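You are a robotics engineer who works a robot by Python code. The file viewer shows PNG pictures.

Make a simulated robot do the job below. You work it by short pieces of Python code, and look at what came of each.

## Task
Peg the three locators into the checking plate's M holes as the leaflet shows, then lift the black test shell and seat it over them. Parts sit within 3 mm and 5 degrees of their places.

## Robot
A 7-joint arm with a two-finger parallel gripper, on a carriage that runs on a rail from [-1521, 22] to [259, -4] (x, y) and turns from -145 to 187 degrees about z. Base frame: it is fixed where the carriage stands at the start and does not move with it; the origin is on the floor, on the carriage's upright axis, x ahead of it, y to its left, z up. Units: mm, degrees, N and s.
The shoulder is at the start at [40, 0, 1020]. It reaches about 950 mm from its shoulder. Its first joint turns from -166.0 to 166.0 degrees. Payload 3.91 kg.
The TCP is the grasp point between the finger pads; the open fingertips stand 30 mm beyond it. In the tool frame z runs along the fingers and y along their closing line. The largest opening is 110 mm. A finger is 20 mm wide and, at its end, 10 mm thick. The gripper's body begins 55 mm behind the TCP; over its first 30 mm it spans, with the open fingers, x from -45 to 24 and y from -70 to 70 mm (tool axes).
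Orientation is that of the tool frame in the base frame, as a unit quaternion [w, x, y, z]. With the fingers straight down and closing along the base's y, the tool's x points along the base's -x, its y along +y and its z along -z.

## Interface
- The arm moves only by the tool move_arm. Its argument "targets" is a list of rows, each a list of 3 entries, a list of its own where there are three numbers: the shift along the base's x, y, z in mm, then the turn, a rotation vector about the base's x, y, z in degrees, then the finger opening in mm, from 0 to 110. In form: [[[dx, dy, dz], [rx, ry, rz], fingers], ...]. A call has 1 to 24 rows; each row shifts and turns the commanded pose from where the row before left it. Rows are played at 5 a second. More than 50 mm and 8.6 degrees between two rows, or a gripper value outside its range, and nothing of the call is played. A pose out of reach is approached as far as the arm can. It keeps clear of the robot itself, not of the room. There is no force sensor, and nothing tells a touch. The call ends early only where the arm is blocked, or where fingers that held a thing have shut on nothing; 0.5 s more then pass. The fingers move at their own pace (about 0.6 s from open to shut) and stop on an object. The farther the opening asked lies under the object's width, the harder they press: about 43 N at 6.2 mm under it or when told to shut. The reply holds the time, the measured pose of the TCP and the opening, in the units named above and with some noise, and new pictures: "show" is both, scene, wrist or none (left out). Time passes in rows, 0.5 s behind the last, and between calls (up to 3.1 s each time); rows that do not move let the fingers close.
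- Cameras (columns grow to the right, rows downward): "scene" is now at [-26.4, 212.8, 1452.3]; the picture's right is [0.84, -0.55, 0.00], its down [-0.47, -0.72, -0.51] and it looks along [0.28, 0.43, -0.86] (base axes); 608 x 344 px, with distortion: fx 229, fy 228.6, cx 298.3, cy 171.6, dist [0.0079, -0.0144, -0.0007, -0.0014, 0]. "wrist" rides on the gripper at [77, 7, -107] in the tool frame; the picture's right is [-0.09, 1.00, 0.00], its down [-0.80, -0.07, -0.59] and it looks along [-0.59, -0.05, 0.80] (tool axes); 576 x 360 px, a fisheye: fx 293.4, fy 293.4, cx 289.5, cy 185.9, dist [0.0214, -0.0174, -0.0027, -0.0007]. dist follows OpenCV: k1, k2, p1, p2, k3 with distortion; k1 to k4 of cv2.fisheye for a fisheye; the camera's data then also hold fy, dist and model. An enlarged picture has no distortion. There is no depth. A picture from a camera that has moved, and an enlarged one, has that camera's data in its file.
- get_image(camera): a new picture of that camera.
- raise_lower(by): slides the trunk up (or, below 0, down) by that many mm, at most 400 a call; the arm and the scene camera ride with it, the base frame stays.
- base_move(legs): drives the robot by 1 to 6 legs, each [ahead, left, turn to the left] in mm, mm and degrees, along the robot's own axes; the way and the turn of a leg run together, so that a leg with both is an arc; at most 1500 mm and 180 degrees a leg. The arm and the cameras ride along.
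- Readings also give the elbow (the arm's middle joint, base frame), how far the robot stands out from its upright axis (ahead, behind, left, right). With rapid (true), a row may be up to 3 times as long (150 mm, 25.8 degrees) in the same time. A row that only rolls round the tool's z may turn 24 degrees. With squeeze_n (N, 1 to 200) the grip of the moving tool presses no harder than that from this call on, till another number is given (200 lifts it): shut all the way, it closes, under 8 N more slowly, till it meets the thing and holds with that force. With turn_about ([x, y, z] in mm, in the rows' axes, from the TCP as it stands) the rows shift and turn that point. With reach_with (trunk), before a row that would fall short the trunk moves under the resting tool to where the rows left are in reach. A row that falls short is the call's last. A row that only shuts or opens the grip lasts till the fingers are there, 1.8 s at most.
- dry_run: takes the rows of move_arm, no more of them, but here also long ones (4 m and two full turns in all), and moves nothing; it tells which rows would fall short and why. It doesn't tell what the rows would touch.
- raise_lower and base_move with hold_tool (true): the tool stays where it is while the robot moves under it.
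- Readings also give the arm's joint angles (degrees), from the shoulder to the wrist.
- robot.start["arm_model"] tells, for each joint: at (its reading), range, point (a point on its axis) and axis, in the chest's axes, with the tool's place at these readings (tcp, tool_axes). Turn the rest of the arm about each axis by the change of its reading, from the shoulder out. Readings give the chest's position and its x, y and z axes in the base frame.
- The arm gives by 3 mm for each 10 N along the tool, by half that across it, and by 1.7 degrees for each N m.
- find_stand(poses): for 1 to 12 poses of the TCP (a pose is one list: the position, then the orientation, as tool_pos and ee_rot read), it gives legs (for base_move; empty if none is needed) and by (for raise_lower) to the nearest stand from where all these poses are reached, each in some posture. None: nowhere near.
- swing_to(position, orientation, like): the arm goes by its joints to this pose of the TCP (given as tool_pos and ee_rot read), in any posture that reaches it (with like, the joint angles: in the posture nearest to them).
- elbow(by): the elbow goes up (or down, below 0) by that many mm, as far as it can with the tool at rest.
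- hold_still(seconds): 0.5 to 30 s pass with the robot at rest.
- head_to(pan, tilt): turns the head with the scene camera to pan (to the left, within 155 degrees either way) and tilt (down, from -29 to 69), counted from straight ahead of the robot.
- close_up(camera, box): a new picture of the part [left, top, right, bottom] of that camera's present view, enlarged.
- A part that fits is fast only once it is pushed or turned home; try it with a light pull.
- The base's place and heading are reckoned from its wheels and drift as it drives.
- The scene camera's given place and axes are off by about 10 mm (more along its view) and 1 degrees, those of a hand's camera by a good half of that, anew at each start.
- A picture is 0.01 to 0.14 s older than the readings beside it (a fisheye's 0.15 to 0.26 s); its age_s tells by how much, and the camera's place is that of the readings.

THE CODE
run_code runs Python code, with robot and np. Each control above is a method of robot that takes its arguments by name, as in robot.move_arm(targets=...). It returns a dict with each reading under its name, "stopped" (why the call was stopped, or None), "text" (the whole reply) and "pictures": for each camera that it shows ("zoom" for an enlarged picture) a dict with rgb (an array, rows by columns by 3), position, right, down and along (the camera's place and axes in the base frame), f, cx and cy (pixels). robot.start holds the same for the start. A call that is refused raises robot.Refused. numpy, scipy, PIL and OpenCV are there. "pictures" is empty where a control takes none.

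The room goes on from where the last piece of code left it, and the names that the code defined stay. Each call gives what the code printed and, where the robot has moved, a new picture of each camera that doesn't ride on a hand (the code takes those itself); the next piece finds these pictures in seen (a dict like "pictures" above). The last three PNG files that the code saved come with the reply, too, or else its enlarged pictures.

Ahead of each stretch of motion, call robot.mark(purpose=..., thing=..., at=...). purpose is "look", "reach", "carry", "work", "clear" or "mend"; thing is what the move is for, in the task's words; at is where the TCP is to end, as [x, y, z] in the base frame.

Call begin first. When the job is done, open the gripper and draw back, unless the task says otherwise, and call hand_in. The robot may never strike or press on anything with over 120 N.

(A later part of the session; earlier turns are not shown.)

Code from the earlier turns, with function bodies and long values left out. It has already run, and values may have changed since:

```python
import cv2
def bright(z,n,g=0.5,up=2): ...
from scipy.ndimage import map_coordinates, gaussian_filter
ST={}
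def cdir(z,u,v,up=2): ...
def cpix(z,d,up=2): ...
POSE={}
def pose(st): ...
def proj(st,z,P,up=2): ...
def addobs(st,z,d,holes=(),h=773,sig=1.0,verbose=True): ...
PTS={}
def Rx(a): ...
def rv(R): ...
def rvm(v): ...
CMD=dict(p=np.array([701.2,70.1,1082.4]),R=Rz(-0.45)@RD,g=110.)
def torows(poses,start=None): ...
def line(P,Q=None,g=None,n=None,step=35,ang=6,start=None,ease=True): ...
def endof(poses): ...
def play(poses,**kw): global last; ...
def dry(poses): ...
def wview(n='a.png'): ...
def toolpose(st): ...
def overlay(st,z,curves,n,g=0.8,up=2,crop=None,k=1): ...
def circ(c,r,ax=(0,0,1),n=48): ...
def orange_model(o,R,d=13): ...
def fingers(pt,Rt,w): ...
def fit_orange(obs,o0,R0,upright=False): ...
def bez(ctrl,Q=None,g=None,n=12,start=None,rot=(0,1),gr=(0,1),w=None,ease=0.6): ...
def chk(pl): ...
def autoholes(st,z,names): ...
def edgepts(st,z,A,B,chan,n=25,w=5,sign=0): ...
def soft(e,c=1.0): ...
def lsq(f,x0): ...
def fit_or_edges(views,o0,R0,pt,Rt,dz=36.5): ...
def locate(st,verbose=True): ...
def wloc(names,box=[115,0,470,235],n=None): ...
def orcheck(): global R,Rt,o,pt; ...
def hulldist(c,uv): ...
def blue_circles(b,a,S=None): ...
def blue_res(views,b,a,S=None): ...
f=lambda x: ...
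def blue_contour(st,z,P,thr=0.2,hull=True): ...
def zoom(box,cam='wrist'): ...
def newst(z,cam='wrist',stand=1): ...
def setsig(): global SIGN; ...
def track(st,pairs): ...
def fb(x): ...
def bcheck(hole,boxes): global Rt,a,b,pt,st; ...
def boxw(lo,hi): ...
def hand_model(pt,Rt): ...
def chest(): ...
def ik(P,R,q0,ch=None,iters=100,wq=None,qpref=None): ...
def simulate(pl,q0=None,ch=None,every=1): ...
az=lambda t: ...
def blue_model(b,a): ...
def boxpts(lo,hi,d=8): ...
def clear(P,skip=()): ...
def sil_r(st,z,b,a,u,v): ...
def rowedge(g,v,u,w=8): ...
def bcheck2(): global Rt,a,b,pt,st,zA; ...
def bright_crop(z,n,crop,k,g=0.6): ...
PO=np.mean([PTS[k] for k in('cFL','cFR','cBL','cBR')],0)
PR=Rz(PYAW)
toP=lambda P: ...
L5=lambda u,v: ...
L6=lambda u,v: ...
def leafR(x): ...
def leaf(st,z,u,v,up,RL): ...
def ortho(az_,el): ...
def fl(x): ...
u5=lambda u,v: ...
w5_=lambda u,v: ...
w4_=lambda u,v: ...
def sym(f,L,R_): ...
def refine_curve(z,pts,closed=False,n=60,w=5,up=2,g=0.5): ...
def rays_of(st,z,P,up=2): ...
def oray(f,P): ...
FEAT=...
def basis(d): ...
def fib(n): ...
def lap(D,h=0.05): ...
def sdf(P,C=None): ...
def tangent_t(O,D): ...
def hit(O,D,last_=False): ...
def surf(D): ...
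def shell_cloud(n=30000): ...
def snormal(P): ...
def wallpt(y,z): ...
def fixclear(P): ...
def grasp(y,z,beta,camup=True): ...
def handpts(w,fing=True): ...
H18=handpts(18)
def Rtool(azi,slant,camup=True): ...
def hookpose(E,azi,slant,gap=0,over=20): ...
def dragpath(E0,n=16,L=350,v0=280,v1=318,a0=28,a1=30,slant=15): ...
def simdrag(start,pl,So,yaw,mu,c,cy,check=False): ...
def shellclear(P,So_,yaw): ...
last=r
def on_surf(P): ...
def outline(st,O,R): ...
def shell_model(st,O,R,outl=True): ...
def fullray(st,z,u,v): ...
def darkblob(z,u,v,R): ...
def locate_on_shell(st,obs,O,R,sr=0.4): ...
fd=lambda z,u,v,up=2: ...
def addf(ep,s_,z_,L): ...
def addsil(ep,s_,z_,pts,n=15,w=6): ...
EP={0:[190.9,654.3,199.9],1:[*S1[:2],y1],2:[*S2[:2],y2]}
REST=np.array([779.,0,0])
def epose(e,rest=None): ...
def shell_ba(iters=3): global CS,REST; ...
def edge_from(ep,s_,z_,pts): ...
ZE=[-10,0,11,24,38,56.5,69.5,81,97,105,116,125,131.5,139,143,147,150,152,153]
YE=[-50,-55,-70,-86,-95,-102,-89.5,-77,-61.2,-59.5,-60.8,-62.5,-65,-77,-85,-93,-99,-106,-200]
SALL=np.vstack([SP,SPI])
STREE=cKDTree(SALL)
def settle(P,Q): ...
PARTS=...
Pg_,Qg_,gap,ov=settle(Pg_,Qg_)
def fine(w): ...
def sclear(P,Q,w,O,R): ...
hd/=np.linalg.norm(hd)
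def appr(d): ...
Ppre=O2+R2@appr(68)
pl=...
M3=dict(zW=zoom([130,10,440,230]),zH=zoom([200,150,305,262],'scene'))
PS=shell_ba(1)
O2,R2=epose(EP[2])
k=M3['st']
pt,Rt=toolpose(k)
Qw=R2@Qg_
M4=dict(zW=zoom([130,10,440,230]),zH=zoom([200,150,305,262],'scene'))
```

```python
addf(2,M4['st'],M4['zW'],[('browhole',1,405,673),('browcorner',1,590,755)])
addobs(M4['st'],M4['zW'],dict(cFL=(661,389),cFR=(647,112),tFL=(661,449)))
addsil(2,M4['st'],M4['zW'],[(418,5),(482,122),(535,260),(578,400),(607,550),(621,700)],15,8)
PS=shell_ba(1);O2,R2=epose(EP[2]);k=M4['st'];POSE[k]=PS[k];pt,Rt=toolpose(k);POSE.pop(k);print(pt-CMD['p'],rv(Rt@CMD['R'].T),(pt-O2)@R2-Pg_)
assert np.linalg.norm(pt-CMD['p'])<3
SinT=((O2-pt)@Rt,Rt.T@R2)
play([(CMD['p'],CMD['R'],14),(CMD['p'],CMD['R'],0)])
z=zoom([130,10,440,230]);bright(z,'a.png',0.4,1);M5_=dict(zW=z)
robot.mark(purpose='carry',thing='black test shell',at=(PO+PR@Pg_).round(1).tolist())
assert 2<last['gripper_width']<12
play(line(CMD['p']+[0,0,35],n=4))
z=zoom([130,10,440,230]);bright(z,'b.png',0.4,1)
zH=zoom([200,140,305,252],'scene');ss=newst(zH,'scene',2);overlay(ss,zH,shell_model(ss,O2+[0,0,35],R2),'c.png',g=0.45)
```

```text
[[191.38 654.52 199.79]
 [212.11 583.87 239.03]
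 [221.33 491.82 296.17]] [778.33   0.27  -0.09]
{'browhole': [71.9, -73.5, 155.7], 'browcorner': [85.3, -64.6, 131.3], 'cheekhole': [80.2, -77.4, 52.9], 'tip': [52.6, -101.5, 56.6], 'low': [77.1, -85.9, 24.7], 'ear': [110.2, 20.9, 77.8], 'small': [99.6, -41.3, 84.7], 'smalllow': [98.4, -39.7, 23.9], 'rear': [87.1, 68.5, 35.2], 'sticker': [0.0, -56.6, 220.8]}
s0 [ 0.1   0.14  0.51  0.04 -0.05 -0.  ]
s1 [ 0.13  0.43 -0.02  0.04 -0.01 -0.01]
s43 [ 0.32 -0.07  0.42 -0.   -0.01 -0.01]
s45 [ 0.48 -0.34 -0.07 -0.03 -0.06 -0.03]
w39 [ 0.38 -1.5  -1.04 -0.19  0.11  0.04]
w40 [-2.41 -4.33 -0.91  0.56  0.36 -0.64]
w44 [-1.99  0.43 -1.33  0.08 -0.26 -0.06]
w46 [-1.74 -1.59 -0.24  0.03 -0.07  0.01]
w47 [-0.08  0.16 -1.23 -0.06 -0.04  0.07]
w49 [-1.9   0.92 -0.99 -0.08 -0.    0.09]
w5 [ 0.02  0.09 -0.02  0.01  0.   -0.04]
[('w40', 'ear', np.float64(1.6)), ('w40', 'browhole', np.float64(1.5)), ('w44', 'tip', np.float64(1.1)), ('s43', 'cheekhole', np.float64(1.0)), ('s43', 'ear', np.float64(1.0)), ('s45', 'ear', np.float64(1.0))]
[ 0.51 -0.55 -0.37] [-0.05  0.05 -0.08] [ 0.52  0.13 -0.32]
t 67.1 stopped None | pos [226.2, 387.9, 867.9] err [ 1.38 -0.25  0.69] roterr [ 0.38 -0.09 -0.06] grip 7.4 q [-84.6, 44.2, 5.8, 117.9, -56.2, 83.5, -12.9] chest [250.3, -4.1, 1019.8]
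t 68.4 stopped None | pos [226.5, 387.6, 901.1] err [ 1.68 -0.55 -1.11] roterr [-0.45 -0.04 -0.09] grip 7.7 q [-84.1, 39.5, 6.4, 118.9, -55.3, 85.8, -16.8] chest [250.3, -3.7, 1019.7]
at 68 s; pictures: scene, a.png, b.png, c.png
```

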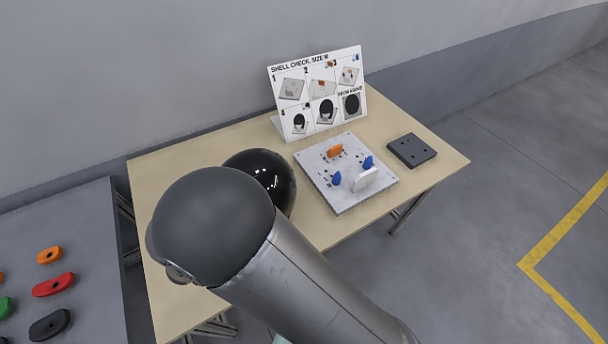

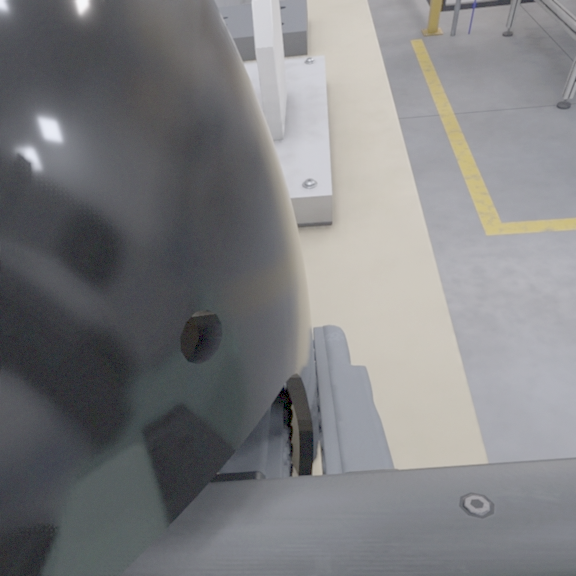

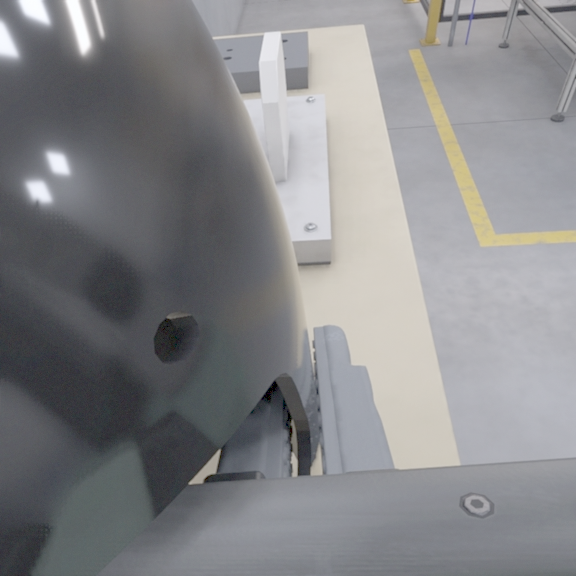

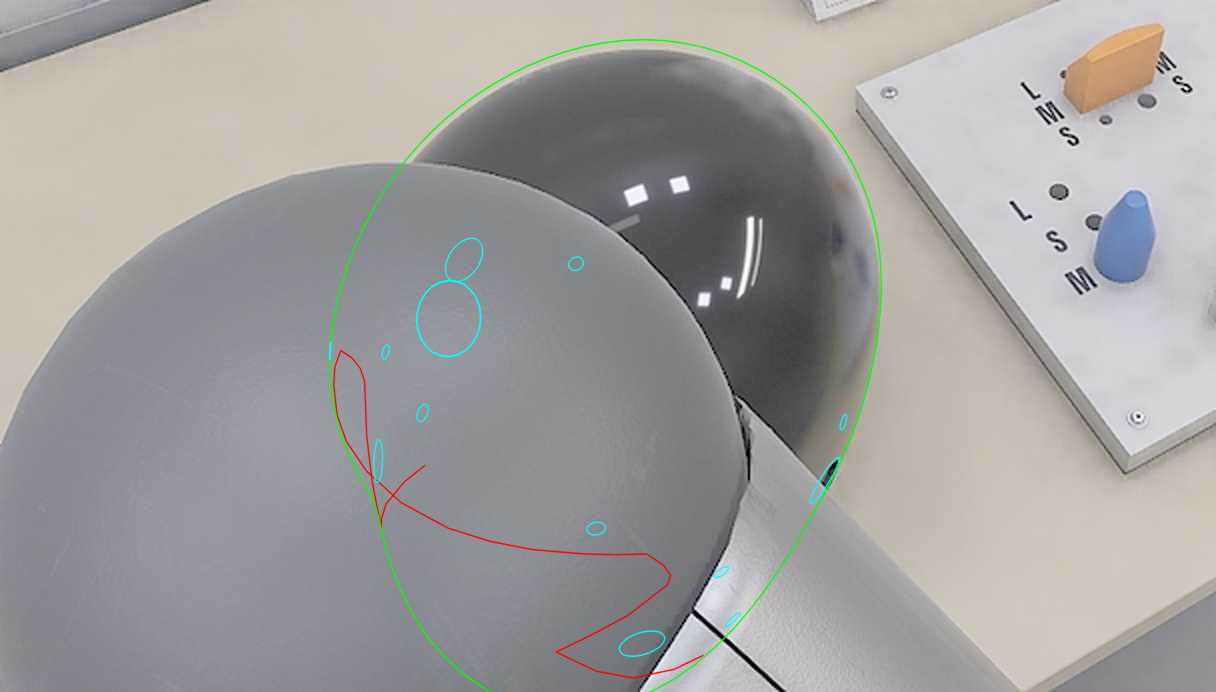

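```python
def auto_sil(st,z,O,R,w=14,keep=None,sub=1):
    Pm=outline(st,O,R)[:-1];Pm=np.concatenate([Pm*(1-t)+np.roll(Pm,-1,0)*t for t in np.arange(sub)/sub]).reshape(sub,-1,3).transpose(1,0,2).reshape(-1,3)
    Pw=Pm@R.T+O;uv=proj(st,z,Pw,1);T=np.roll(uv,-1,0)-np.roll(uv,1,0);T/=np.linalg.norm(T,axis=1)[:,None];N=np.stack([-T[:,1],T[:,0]],1)
    H,W=z['rgb'].shape[:2];p,Rc=pose(st)
    ok=(Pm[:,2]>15)&(Pm[:,1]>np.interp(Pm[:,2],ZE,YE)+6)&(uv[:,0]>5)&(uv[:,1]>5)&(uv[:,0]<W-5)&(uv[:,1]<H-5)&((Pw-p)@Rc[:,2]>5)
    if keep: ok&=keep(uv[:,0]*2,uv[:,1]*2)
    I=gaussian_filter((np.asarray(z['rgb']).mean(2)/255.)**.7,0.7);s_=np.linspace(-w,w,8*w+1)/2;Q=uv[ok][:,None]+s_[None,:,None]*N[ok][:,None]
    G=np.abs(np.gradient(map_coordinates(I,[Q[...,1],Q[...,0]],order=3,mode='nearest'),axis=1));P=Q[np.arange(ok.sum()),G.argmax(1)]
    return cdir(z,P[:,0],P[:,1],1)
def fit_shell(O0,R0,feats,sils,pinch=None,prior=(20,10),piv=None):
    piv=Pg_ if piv is None else piv;c0=O0+R0@piv
    def un(x): R=rvm(x[3:])@R0;return c0+x[:3]-R@piv,R
    x=np.zeros(6)
    for it in range(2):
        O,R=un(x);W=[]
        for s_,D in sils:
            p,Rc=pose(s_);Dw=D@Rc.T;W.append(p+Dw*tangent_t(np.tile((p-O)@R,(len(D),1)),Dw@R)[:,None])
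        W=np.concatenate(W)
        def f(x):
            O,R=un(x);e=[np.cross(O+R@(FEAT[k]*[sg or 1,1,1])-pose(s_)[0],pose(s_)[1]@d)/(1.2 if k in('tip','low','browcorner') else 0.5) for s_,k,sg,d in feats]
            r_=sdf((W-O)@R);e+=[np.sign(r_)*np.sqrt(np.log1p(r_**2))*0.7,x[:3]/prior[0],x[3:]/prior[1]]
            if pinch is not None: e.append((O+R@Pg_-pinch[0])@pinch[1]/[1,0.5,1])
            return np.concatenate(e)
        s=lsq(f,x);x=s.x
    O,R=un(x);print('feat res',np.linalg.norm(s.fun[:3*len(feats)].reshape(-1,3),axis=1).round(1),'sil',np.median(np.abs(sdf((W-O)@R))).round(2),'sd',np.sqrt(np.diag(np.linalg.inv(s.jac.T@s.jac))));return O,R
PINCH=SinT[0]+SinT[1]@Pg_
z=zoom([130,10,440,230]);st=newst(z,'wrist',2);pt,Rt=toolpose(st);O,R=pt+Rt@SinT[0],Rt@SinT[1]
ft=[(st,'browhole',1,cdir(z,354,674)),(st,'browcorner',1,cdir(z,570,747))]
D=cdir(z,*refine_curve(z,[(398,5),(457,122),(518,260),(566,400),(598,550),(619,700)],n=15,w=10).T)
O1,R1=fit_shell(O,R,ft,[(st,D)],(pt+Rt@PINCH,Rt));print('in-hand turn (shell axes)',rv(R.T@R1),'world tilt',rv(R2.T@R1))
overlay(st,z,shell_model(st,O1,R1),'a.png',g=0.4)
SinT1=((O1-pt)@Rt,Rt.T@R1)
RG_=PR@Rx(REST[1]*0.5);Qf=RG_@SinT1[1].T;Qf=Qf@Rt.T@CMD['R'];Pf=PO-RG_@SinT1[1].T@SinT1[0]
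print('seated hand',Pf,{k:fixclear((PARTS[k]-SinT1[0])@SinT1[1])[:2] for k in('body','box','fing')},sclear(pt,Rt,8,O1,R1))
pl=bez([CMD['p']+[0,0,140],CMD['p']+[130,25,105],Pf+[-130,0,125],Pf+[0,2,125],Pf+[0,2,75]],Qf,n=22,rot=(0.1,0.9));chk(pl)
SS=SALL[::25]@SinT1[1].T+SinT1[0]
print([(clear(SS@Q.T+P),clear(H18@Q.T+P)[1]) for P,Q,g in pl]);simulate(pl,every=2);dry(pl+[(Pf,Qf,0),(Pf-Qf[:,2]*90,Qf,0)]);
```

```text
feat res [0.1 0.3] sil 0.14 sd [0.96 0.45 0.97 0.54 0.83 0.72]
in-hand turn (shell axes) [-1.42 -2.08 -0.14] world tilt [-1.46 -2.41 -0.21]
seated hand [691.6  476.14 889.97] {'body': (48, 7), 'box': (52, 2), 'fing': (20, 27)} (4, 0)
22 max step 32.5 max turn 4.1
[(('table', 41), 114), (('table', 56), 130), (('table', 75), 148), (('table', 94), 167), (('table', 110), 182), (('table', 122), 194), (('table', 130), 201), (('plate', 130), 202), (('leaflet', 115), 185), (('leaflet', 99), 161), (('leaflet', 85), 139), (('leaflet', 73), 123), (('leaflet', 64), 113), (('whitetop', 57), 112), (('whitetop', 45), 106), (('whitetop', 46), 99), (('whitetop', 46), 96), (('whitetop', 46), 92), (('whitetop', 46), 87), (('blue1', 40), 80), (('blue1', 30), 70), (('blue1', 19), 59)]
0 [225. 388. 914.] [-84.  38.   7. 119. -55.  87. -18.] 
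2 [233. 390. 948.] [-84.  32.   7. 121. -57.  87. -21.] 
4 [263. 396. 982.] [-81.  25.   6. 126. -64.  84. -26.] 
6 [ 313.  408. 1001.] [-77.  18.   3. 133. -75.  77. -29.] 
8 [ 373.  421. 1009.] [-71.  14.  -1. 138. -90.  67. -29.] 
10 [ 436.  436. 1012.] [ -63.   11.   -7.  142. -111.   56.  -25.] 
12 [ 499.  449. 1011.] [ -53.   12.  -13.  142. -138.   47.  -15.] 
14 [ 559.  460. 1009.] [ -25.   14.    2.  138. -164.   43.   -6.] 
16 [ 614.  470. 1004.] [  41.   39.   69.  132. -164.   43.  -44.] 
18 [659. 476. 994.] [  49.   57.   76.  125. -164.   35.  -65.] 
20 [688. 478. 976.] [  50.   64.   77.  120. -164.   30.  -74.] 
21 [692. 478. 965.] [  50.   67.   77.  120. -164.   31.  -77.] 
every row is in reach
at 68 s; pictures: scene, a.png
```

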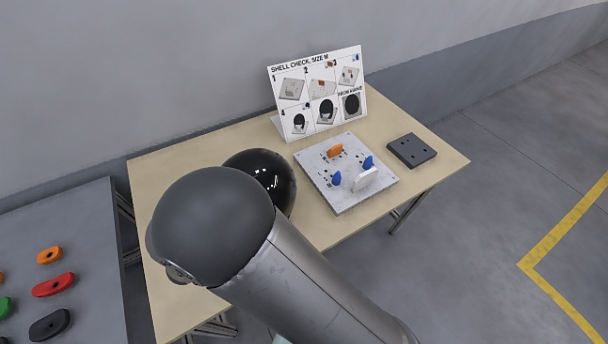

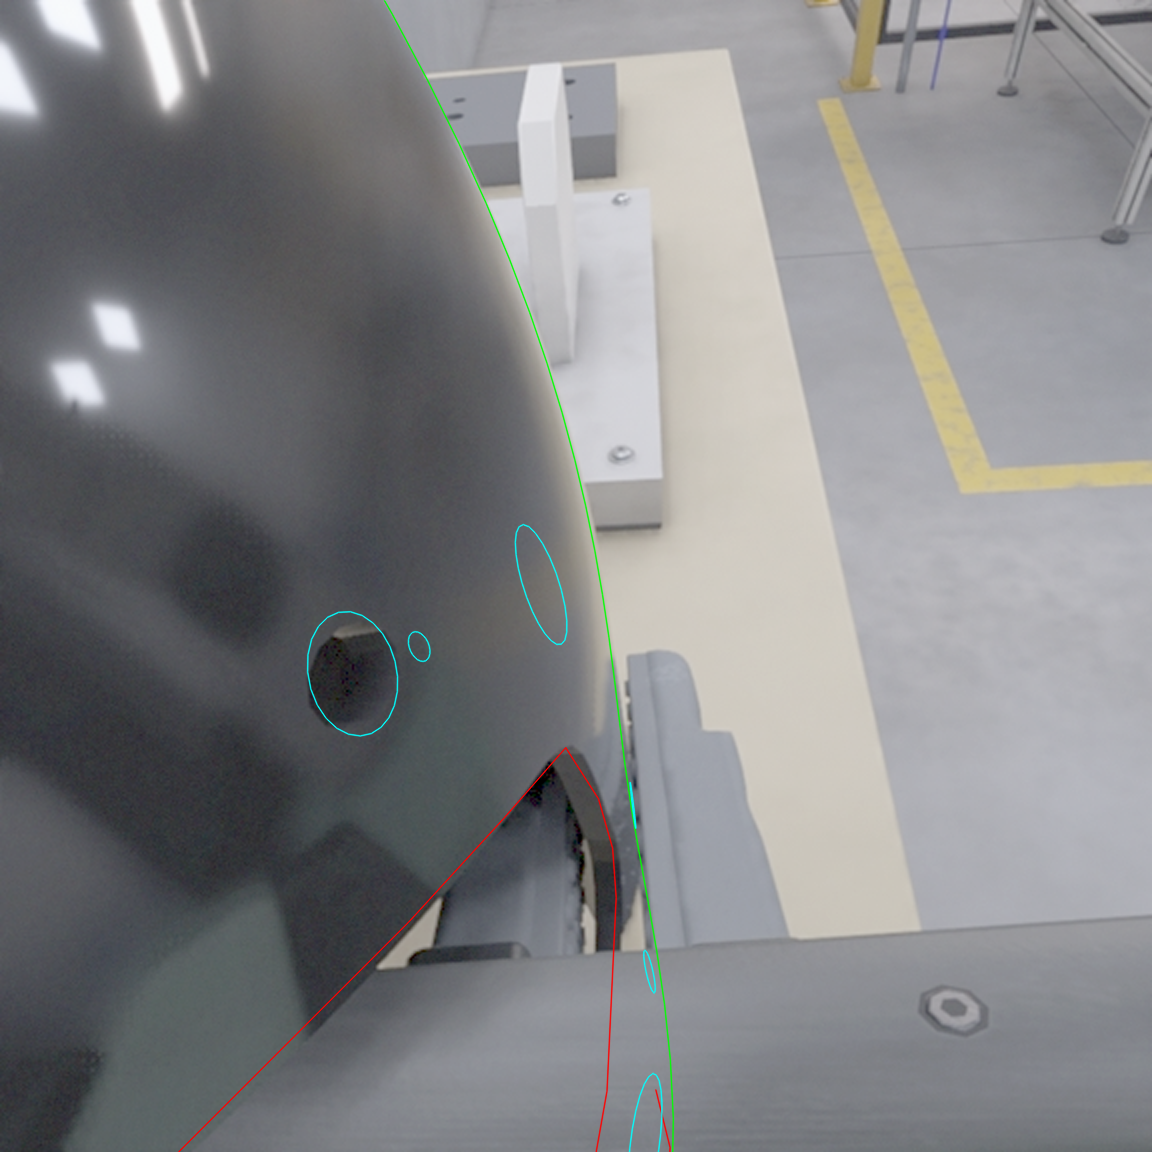

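```python
dense=bez([CMD['p']+[0,0,140],CMD['p']+[130,35,105],Pf+[-130,10,125],Pf+[0,2,125],Pf+[0,2,75]],Qf,n=200,rot=(0.08,0.93),ease=0)
q=np.array(last['joint angles']);cost=[];pp=CMD['p']
for P,Q,g in dense:
    q2,e=ik(P,Q,q);cost.append(max(np.linalg.norm(P-pp)/36,np.abs(q2-q).max()/9));q=q2;pp=P
from scipy.ndimage import maximum_filter1d,gaussian_filter1d
cost=gaussian_filter1d(np.array(cost),5,mode='nearest');cost[:14]*=np.linspace(2.6,1,14);cost[-14:]*=np.linspace(1,2.6,14);cc=np.cumsum(cost);print(cc[-1])
idx=[min(199,int(np.searchsorted(cc,cc[-1]*(i+1)/24-1e-9))) for i in range(24)];pl=[dense[i] for i in idx];chk(pl)
print([round(np.linalg.norm(r_[0])) for r_ in torows(pl)]);print([clear(SS@Q.T+P)[1] for P,Q,g in pl]);simulate(pl,every=2);r=dry(pl);print(r)
```

```text
29.64387345099164
24 max step 44.1 max turn 6.3
[22, 38, 44, 44, 44, 36, 33, 28, 25, 25, 19, 17, 11, 6, 8, 6, 6, 8, 11, 17, 22, 30, 33, 19]
[51, 87, 115, 129, 118, 99, 84, 74, 66, 60, 58, 56, 52, 50, 48, 48, 48, 48, 49, 49, 48, 48, 35, 19]
0 [226. 389. 924.] [-84.  36.   7. 119. -55.  87. -19.] 
2 [272. 401. 988.] [-80.  25.   5. 125. -63.  84. -27.] 
4 [ 355.  422. 1008.] [-73.  16.   0. 135. -83.  71. -30.] 
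6 [ 421.  438. 1011.] [ -65.   12.   -6.  140. -105.   59.  -27.] 
8 [ 473.  450. 1012.] [ -57.   11.  -11.  142. -127.   50.  -20.] 
10 [ 516.  458. 1011.] [ -49.   12.  -14.  141. -149.   44.  -10.] 
12 [ 543.  463. 1010.] [ -44.   14.  -15.  139. -163.   43.   -2.] 
14 [ 557.  465. 1009.] [  -7.   15.   21.  138. -164.   44.  -11.] 
16 [ 567.  467. 1008.] [  15.   20.   43.  137. -164.   45.  -19.] 
18 [ 586.  470. 1007.] [  33.   30.   62.  135. -164.   45.  -33.] 
20 [ 625.  474. 1002.] [  46.   49.   75.  130. -163.   40.  -56.] 
22 [684. 478. 982.] [  50.   63.   77.  121. -164.   30.  -73.] 
23 [692. 478. 965.] [  50.   67.   77.  120. -164.   31.  -77.] 
every row is in reach
{'stopped': None, 'text': 'every row is in reach', 'every row is in reach': '', 'pictures': {}}
at 68 s; pictures: scene
```

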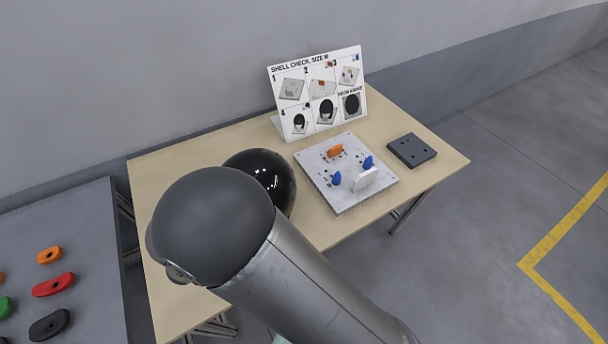

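```python
PL=pl
play(PL[:10])
z=zoom([130,10,440,230]);st=newst(z,'wrist',2);pt,Rt=toolpose(st)
overlay(st,z,shell_model(st,pt+Rt@SinT1[0],Rt@SinT1[1]),'a.png',g=0.4,up=1)
print(last['elbow']);simulate(PL[10:],every=2);dry(PL[10:]);
```

```text
t 71.7 stopped None | pos [498.3, 454.8, 1011.6] err [1.34 0.3  0.37] roterr [ 0.16 -0.07 -0.22] grip 7.9 q [-51.4, 11.9, -11.3, 141.3, -138.9, 46.9, -14.4] chest [250.4, -3.7, 1019.7]
[296.9, 136.1, 1385.1]
0 [ 516.  458. 1011.] [ -48.   12.  -12.  141. -149.   45.  -10.] 
2 [ 543.  463. 1010.] [ -42.   14.  -13.  139. -163.   43.   -3.] 
4 [ 557.  465. 1009.] [  -7.   15.   21.  138. -164.   44.  -11.] 
6 [ 567.  467. 1008.] [  15.   20.   43.  137. -164.   45.  -19.] 
8 [ 586.  470. 1007.] [  33.   30.   62.  135. -164.   45.  -33.] 
10 [ 625.  474. 1002.] [  46.   49.   75.  130. -163.   40.  -56.] 
12 [684. 478. 982.] [  50.   63.   77.  121. -164.   30.  -73.] 
13 [692. 478. 965.] [  50.   67.   77.  120. -164.   31.  -77.] 
every row is in reach
at 72 s; pictures: scene, a.png
```

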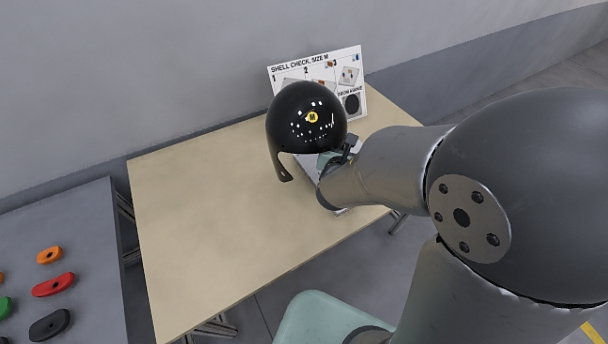

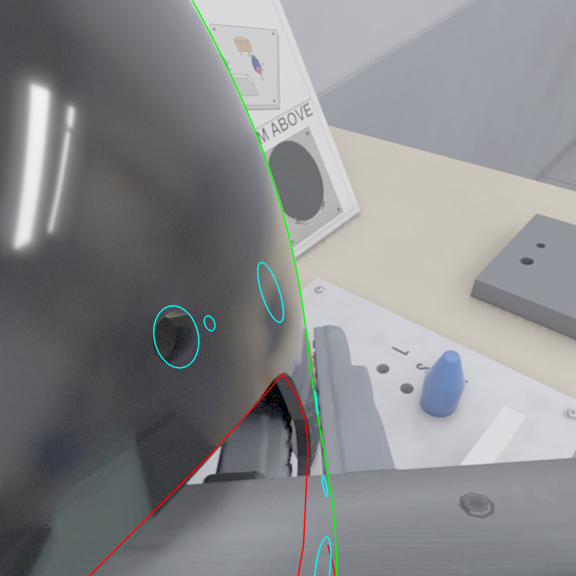

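```python
play(PL[10:])
print(last['elbow'])
z=zoom([130,10,440,230]);st=newst(z,'wrist',2);pt,Rt=toolpose(st);O,R=pt+Rt@SinT1[0],Rt@SinT1[1]
overlay(st,z,shell_model(st,O,R),'a.png',g=0.4)
zH=zoom([285,85,405,220],'scene');ss=newst(zH,'scene',2);bright(zH,'b.png',0.5)
w=wview('c.png')
```

```text
t 75.3 stopped None | pos [693.3, 477.6, 967.9] err [ 1.7  -0.54  2.93] roterr [-0.02 -0.24 -0.27] grip 7.9 q [50.1, 66.3, 76.5, 120.0, -164.9, 30.7, -75.2] chest [250.5, -3.7, 1019.6]
[630.1, -36.0, 1162.6]
at 75 s; pictures: scene, a.png, b.png, c.png
```

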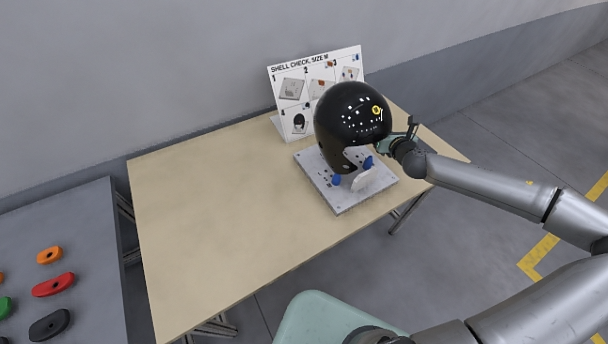

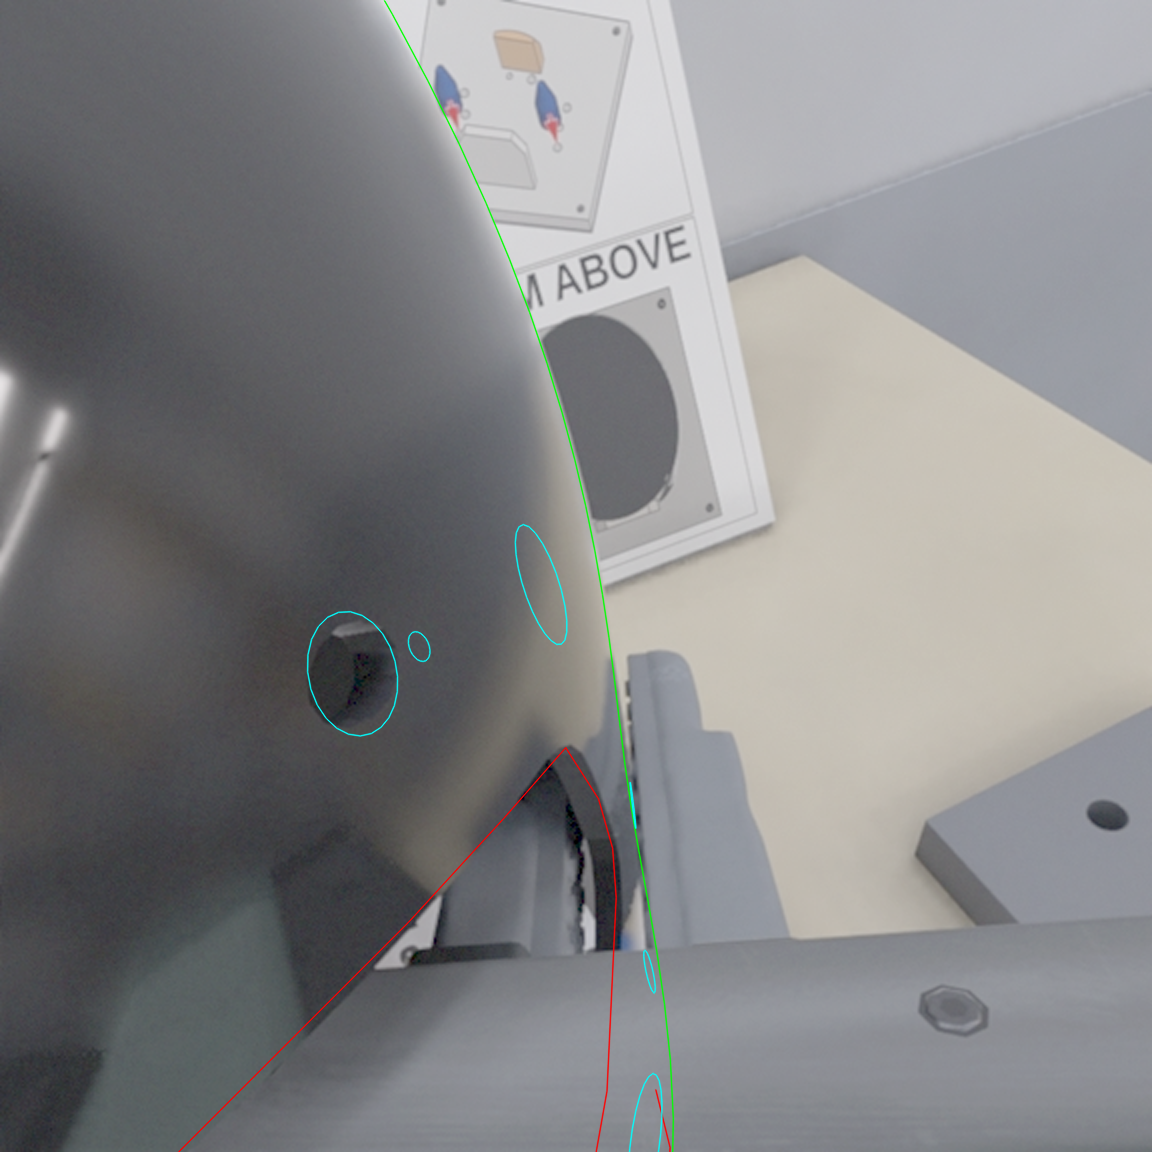

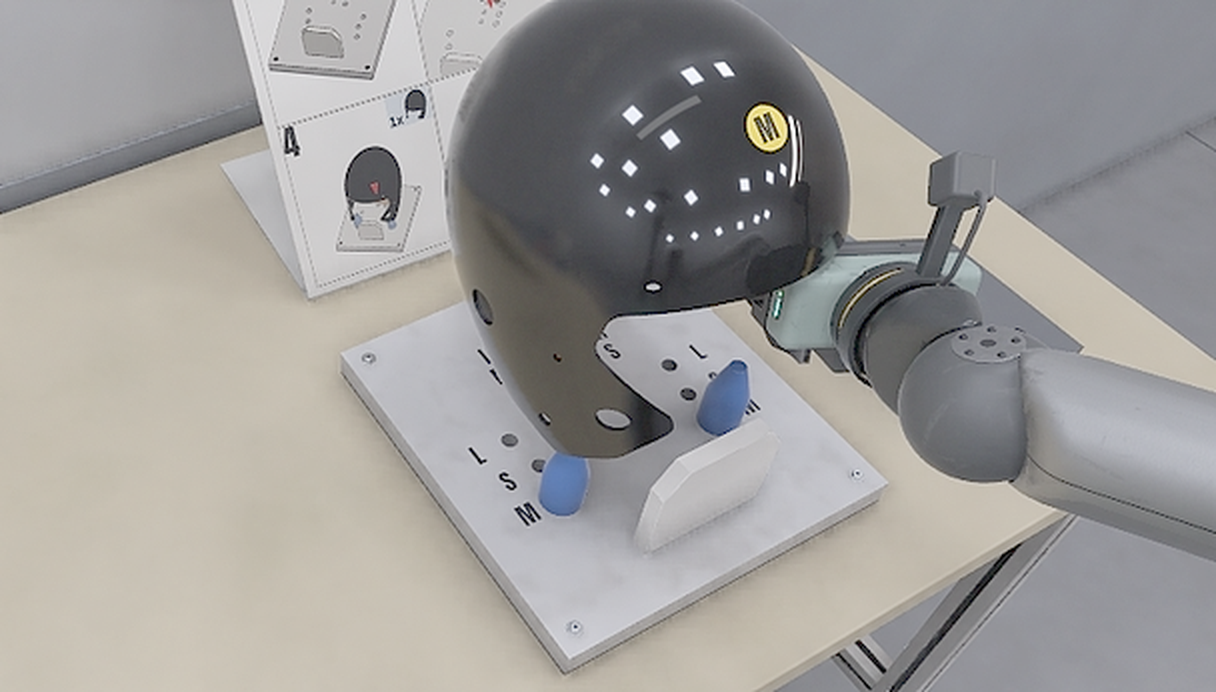

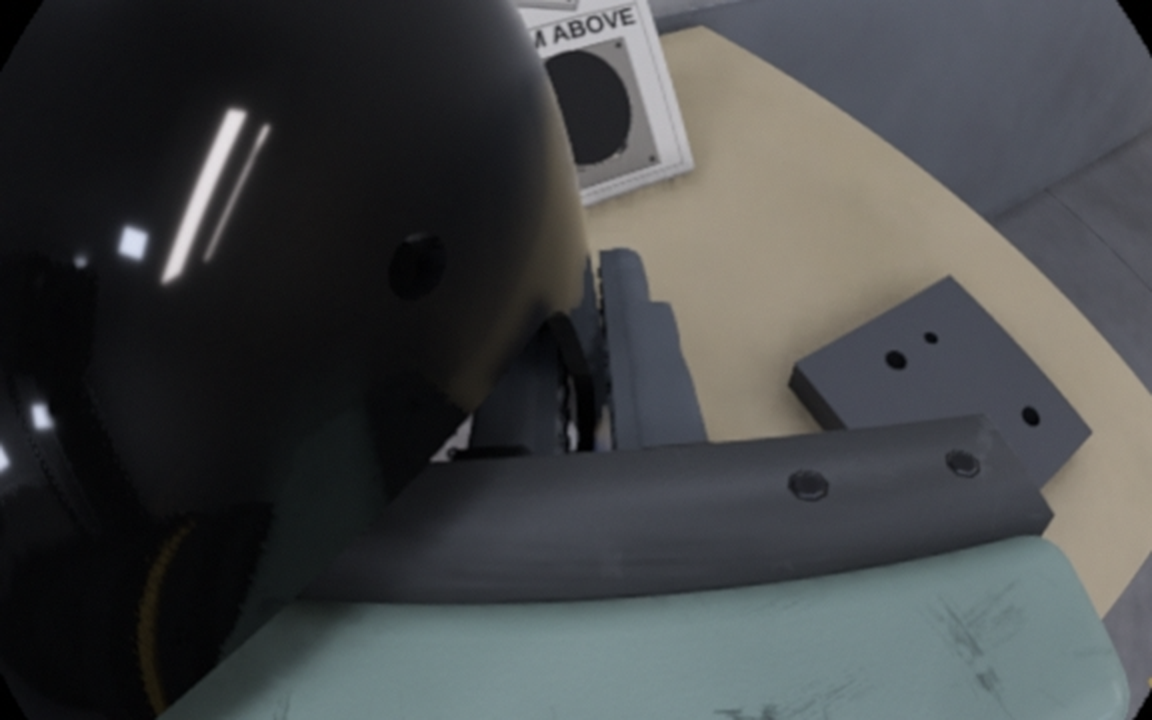

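```python
def shell_views():
    global zw_,zs1,zs2,zs3,st,ss,pt,Rt
    zw_=zoom([130,10,440,230]);st=newst(zw_,'wrist',2);zb_=zoom([385,115,560,250]);track(st,[(zb_,['hAb','hAs','hAR'])])
    zs1=zoom([305,76,402,190],'scene');ss=newst(zs1,'scene',2);zs3=zoom([288,140,402,220],'scene');zs2=zoom([312,135,366,192],'scene')
    pt,Rt=toolpose(st);return zb_
zb_=shell_views();track(ss,[(zs3,['hLL','hLR','hSR'])])
O,R=pt+Rt@SinT1[0],Rt@SinT1[1];print(toP(O),rv(PR.T@R))
overlay(ss,zs1,shell_model(ss,O,R),'a.png',g=0.5);bright(zs2,'b.png',0.45)
overlay(st,zb_,[np.array([PTS[k] for k in('atBL','aBL','aBR','aFR')])],'c.png',up=2)
print([proj(ss,zs2,O+R@(FEAT[k]*[-1,1,1])).round() for k in('ear','small','smalllow','cheekhole','browhole','tip')],[proj(st,zb_,PTS[k]) for k in('atBL','aBL','aBR','aFR')])
```

```text
w56 corr [-0.22 -0.71 -0.45 -0.17  0.    0.04] rms 0.19
['hAb 6.72', 'hAs 4.74', 'hAR 6.77']
s57 corr [-0.04 -0.06 -0.07 -0.02  0.02 -0.  ] rms 0.08
['hLL 6.15', 'hLR 6.12', 'hSR 6.13']
[ 1.2   1.03 76.87] [ 0.16  0.02 -0.01]
[array([387., 108.]), array([563., 231.]), array([531., 378.]), array([691., 380.]), array([791.,  69.]), array([840., 394.])] [array([ 38.21, 624.59]), array([ 53.82, 578.68]), array([450.41, 378.12]), array([969.87, 754.8 ])]
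at 75 s; pictures: a.png, b.png, c.png
```

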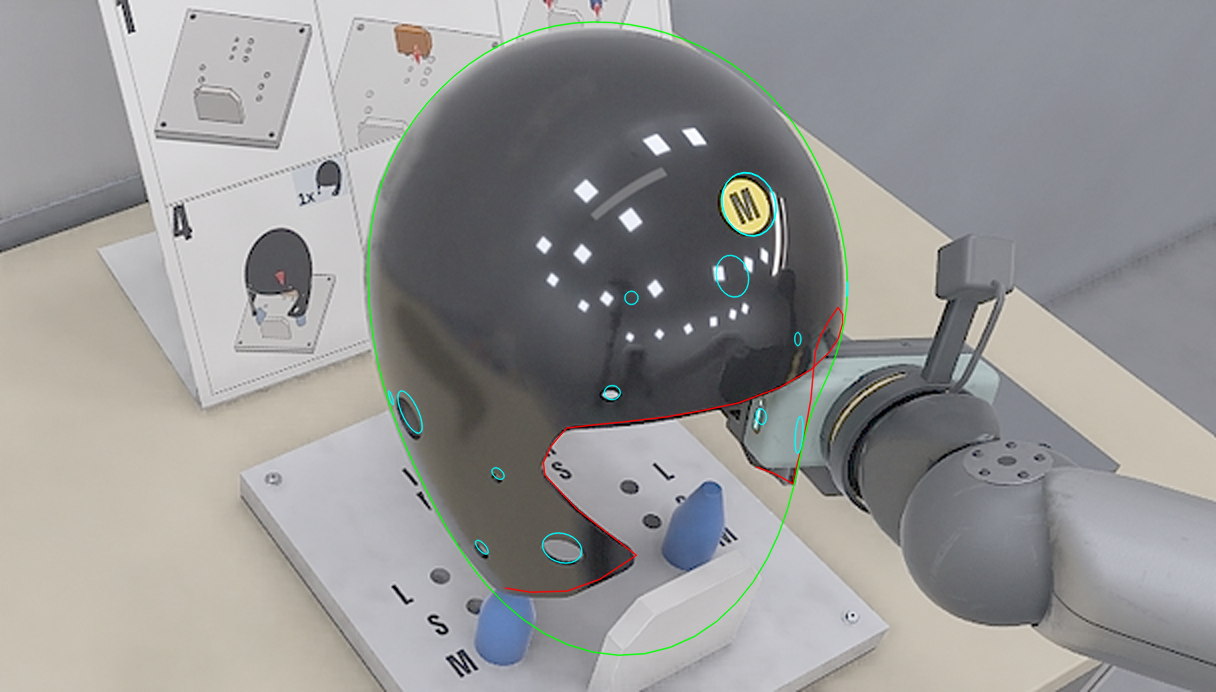

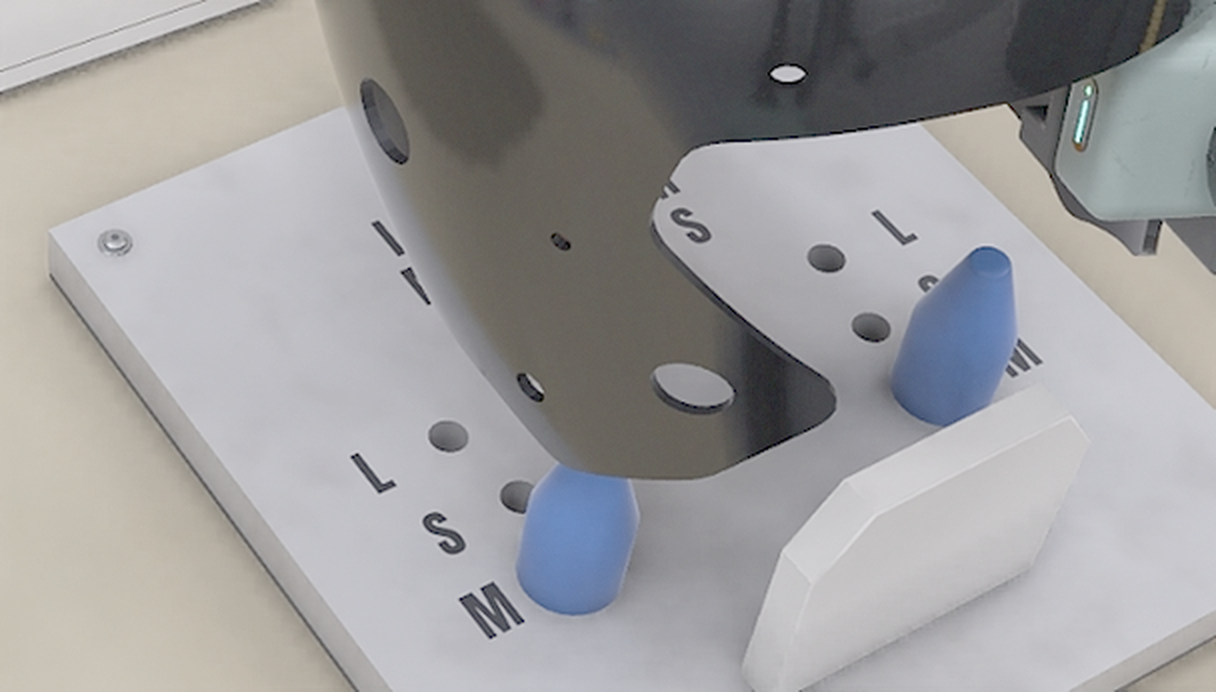

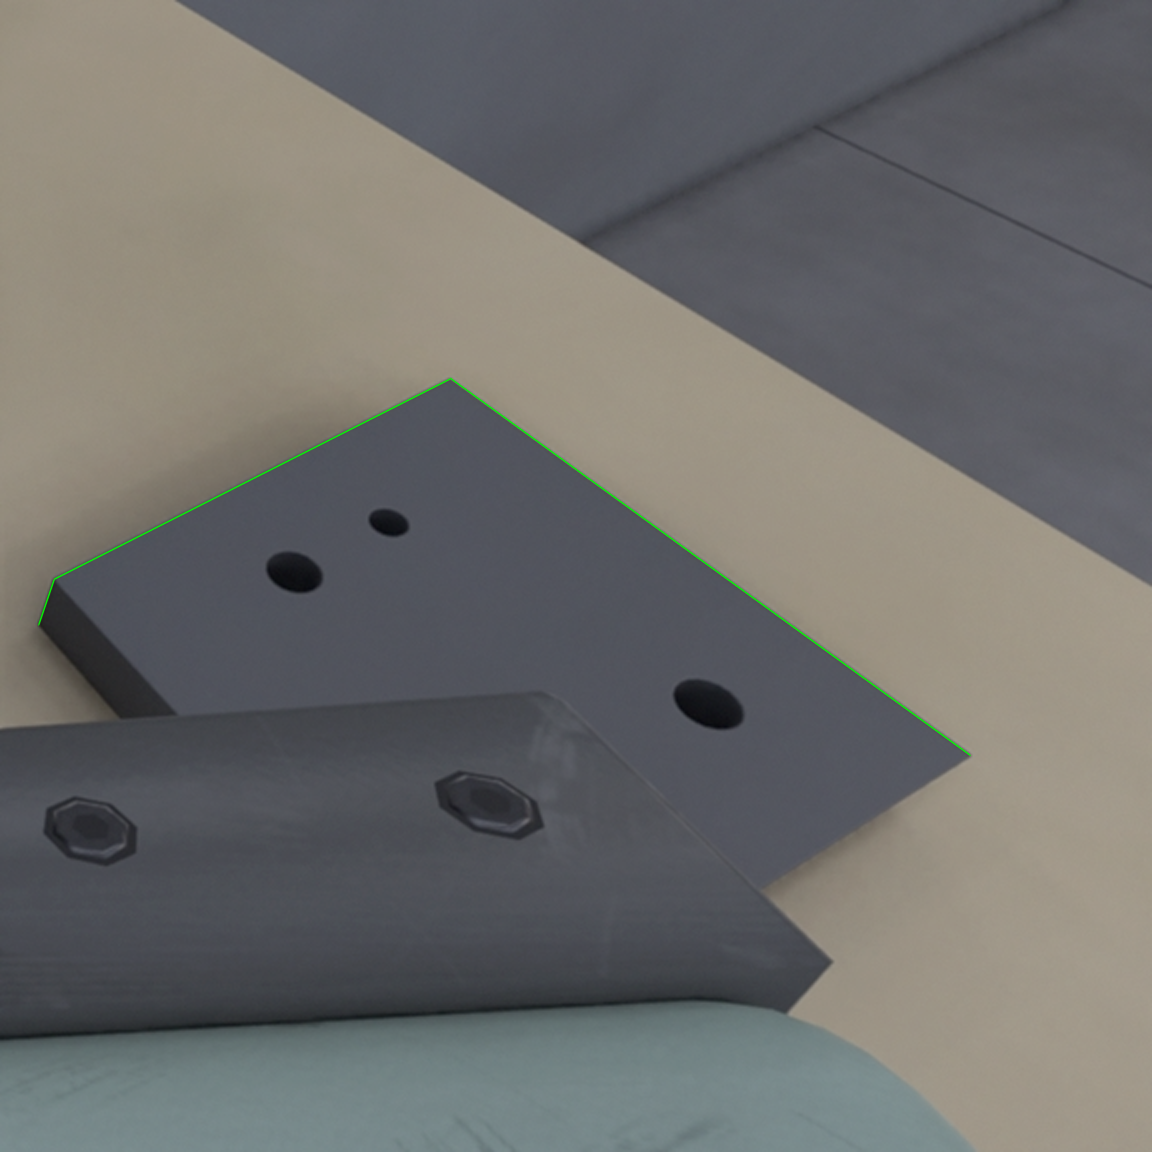

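```python
WF=[('browhole',1,cdir(zw_,353,673)),('browcorner',1,cdir(zw_,569,746))]
WD=cdir(zw_,*refine_curve(zw_,[(392,5),(452,122),(515,260),(564,400),(598,550),(619,700)],n=15,w=8).T)
ft=[(st,*f_) for f_ in WF]+[(ss,k,-1,cdir(zs2,u,v)) for k,u,v in(('ear',385,121),('small',561,241),('smalllow',530,387),('cheekhole',693,388),('browhole',787,77),('tip',836,402))]+[(ss,'sticker',0,cdir(zs1,744,207))]
O1,R1=fit_shell(O,R,ft,[(st,WD),(ss,auto_sil(ss,zs1,O,R,10,keep=lambda u,v:(v<290)|(u<500)))],(pt+Rt@PINCH,Rt));print(toP(O1),rv(PR.T@R1))
overlay(ss,zs1,shell_model(ss,O1,R1),'a.png',g=0.5)
SinT2=((O1-pt)@Rt,Rt.T@R1)
print({k:fixclear((PARTS[k]-SinT2[0])@SinT2[1])[:2] for k in('body','box','fing')},sclear(pt,Rt,8,O1,R1))
LOW=SALL[SALL[:,2]<100]
def fixf(P):
    rr=np.hypot(np.abs(P[:,0])-71.6,P[:,1]+44.9);zz=np.linspace(0,60,61);db=np.hypot(np.maximum(rr[:,None]-np.interp(zz,[0,30,60],[16,16,6.5]),0),P[:,2:3]-zz).min()
    zz=np.linspace(0,84,85);dw=np.sqrt(np.maximum(np.abs(P[:,:1])-np.interp(zz,[0,60,84],[50,50,34]),0)**2+np.maximum(np.abs(P[:,1:2]+105)-7,0)**2+(P[:,2:3]-zz)**2).min()
    return round(db,1),round(dw,1)
for h in (70,60,50,40,30,20,10,0): print(h,fixf(LOW+[0,0,h]),fixf(LOW+[0,2,h]))
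```

```text
feat res [1.  0.8 0.6 0.6 1.3 0.6 0.1 1.1 0.3] sil 0.67 sd [0.33 0.51 0.47 0.19 0.19 0.15]
[ 1.51  0.43 74.4 ] [-0.31 -0.44  0.37]
{'body': (49, 8), 'box': (53, 2), 'fing': (21, 28)} (3, 0)
70 (np.float64(15.6), np.float64(39.1)) (np.float64(14.9), np.float64(39.5))
60 (np.float64(10.6), np.float64(32.7)) (np.float64(10.0), np.float64(32.9))
50 (np.float64(7.6), np.float64(26.4)) (np.float64(6.9), np.float64(26.5))
40 (np.float64(4.5), np.float64(20.1)) (np.float64(3.9), np.float64(20.3))
30 (np.float64(1.5), np.float64(14.6)) (np.float64(1.0), np.float64(14.8))
20 (np.float64(1.2), np.float64(9.0)) (np.float64(0.6), np.float64(9.3))
10 (np.float64(1.2), np.float64(3.5)) (np.float64(0.6), np.float64(4.2))
0 (np.float64(1.2), np.float64(1.1)) (np.float64(0.6), np.float64(2.5))
at 75 s; pictures: a.png
```

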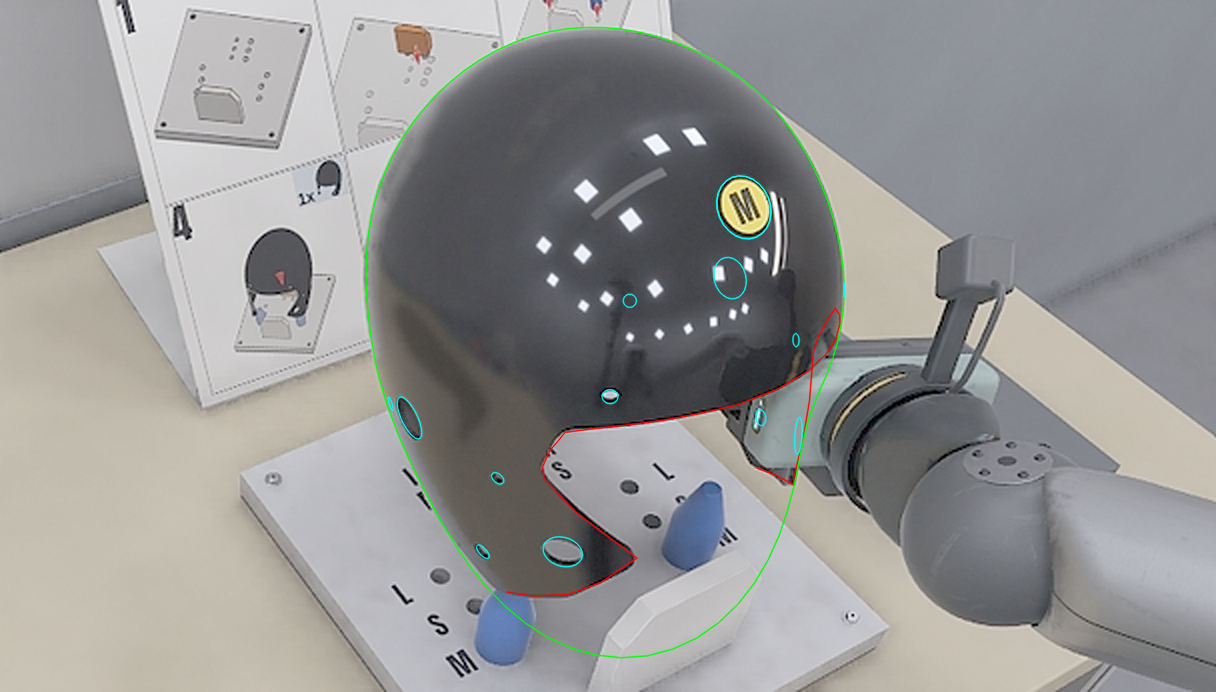

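```python
TEMPL=[(k,sg,(zs2 if k!='sticker' else zs1),d) for s_,k,sg,d in ft if s_==ss];WT=[(k,sg,zw_,d) for k,sg,d in WF]
def match(z0,d0,z1,guess,r=14,R=16):
    g0=(np.asarray(z0['rgb']).mean(2)/255.).astype(np.float32)**.5;g1=(np.asarray(z1['rgb']).mean(2)/255.).astype(np.float32)**.5
    gm=lambda g:np.minimum(np.hypot(*np.gradient(gaussian_filter(g,1.0))),0.03).astype(np.float32)
    c0=cpix(z0,d0,1);T=cv2.getRectSubPix(gm(g0),(2*r+1,2*r+1),tuple(map(float,c0)));S=cv2.getRectSubPix(gm(g1),(2*(r+R)+1,)*2,tuple(map(float,guess)))
    M=cv2.resize(cv2.matchTemplate(S,T,cv2.TM_CCOEFF_NORMED),None,fx=8,fy=8,interpolation=cv2.INTER_CUBIC);j,i=np.unravel_index(M.argmax(),M.shape)
    uv=np.array(guess)+(np.array([i,j])+.5)/8-.5-R;return cdir(z1,uv[0],uv[1],1),M.max()
def shell_now(held=True,guess=None):
    global O1,R1,zs4
    shell_views();track(ss,[(zs3,[])]) if False else POSE.__setitem__(ss,POSE['s57'] if np.linalg.norm(ST[ss]['p']-ST['s57']['p'])<0.6 else (pose(ss)[0],POSE['s57'][1]))
    O,R=guess or (pt+Rt@SinT2[0],Rt@SinT2[1]);print('by hand',toP(O),rv(PR.T@R));ft=[];sc=[]
    for k,sg,z0,d0 in TEMPL:
        z1=zs1 if k=='sticker' else zs2;d,m=match(z0,d0,z1,proj(ss,z1,O+R@(FEAT[k]*[sg or 1,1,1]),1),r=24 if k in('ear','cheekhole','sticker') else 11,R=10);sc.append((k,round(float(m),2)))
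        if m>0.55: ft.append((ss,k,sg,d))
    sil=[(ss,auto_sil(ss,zs1,O,R,10,keep=lambda u,v:(v<320)|(u<450)))]
    if held:
        for k,sg,z0,d0 in WT:
            d,m=match(z0,d0,zw_,cpix(zw_,d0,1),r=32,R=30);sc.append((k,round(float(m),2),(cpix(zw_,d,1)-cpix(zw_,d0,1)).round(1).tolist()))
            if m>0.4: ft.append((st,k,sg,d))
        sil.append((st,auto_sil(st,zw_,O,R,30,keep=lambda u,v:v<640)))
    print(sc);O1,R1=fit_shell(O,R,ft,sil,(pt+Rt@PINCH,Rt) if held else None);print('SHELL',toP(O1),rv(PR.T@R1))
    overlay(ss,zs1,shell_model(ss,O1,R1),'a.png',g=0.5);zs4=zoom([315,150,390,205],'scene');bright(zs4,'b.png',0.55)
def to_shell(h,y=0.5,n=3):
    Rn=PR@Rx(0.2);On=PO+PR@[0,y,h];dR=Rn@R1.T;p1=On+dR@(pt-O1);print('move',p1-pt,rv(dR));return line(CMD['p']+p1-pt,dR@CMD['R'],n=n)
play(to_shell(33,n=4))
shell_now()
```

```text
move [ -1.11  -1.32 -42.5 ] [ 0.51  0.43 -0.37]
t 76.6 stopped None | pos [692.4, 475.2, 924.3] err [ 1.91 -1.62  1.84] roterr [ 0.01  0.25 -0.09] grip 7.9 q [51.3, 79.2, 78.6, 120.3, -164.0, 34.6, -87.3] chest [250.5, -3.7, 1019.4]
w58 corr [ 0.36 -0.48 -0.34 -0.09 -0.09  0.01] rms 0.15
['hAb 6.76', 'hAs 4.76', 'hAR 6.80']
by hand [-0.89 -1.03 34.02] [0.1  0.61 0.12]
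[('ear', 0.79), ('small', 0.99), ('smalllow', 0.9), ('cheekhole', 0.84), ('browhole', 0.87), ('tip', 0.75), ('sticker', 0.8), ('browhole', 0.95, [0.3, 0.1]), ('browcorner', 0.86, [0.1, 0.2])]
feat res [0.9 0.5 1.4 0.5 0.4 1.5 0.7 0.9 0.7] sil 0.55 sd [0.33 0.52 0.48 0.19 0.19 0.15]
SHELL [-0.82 -1.2  34.37] [0.13 0.5  0.27]
at 77 s; pictures: scene, a.png, b.png
```

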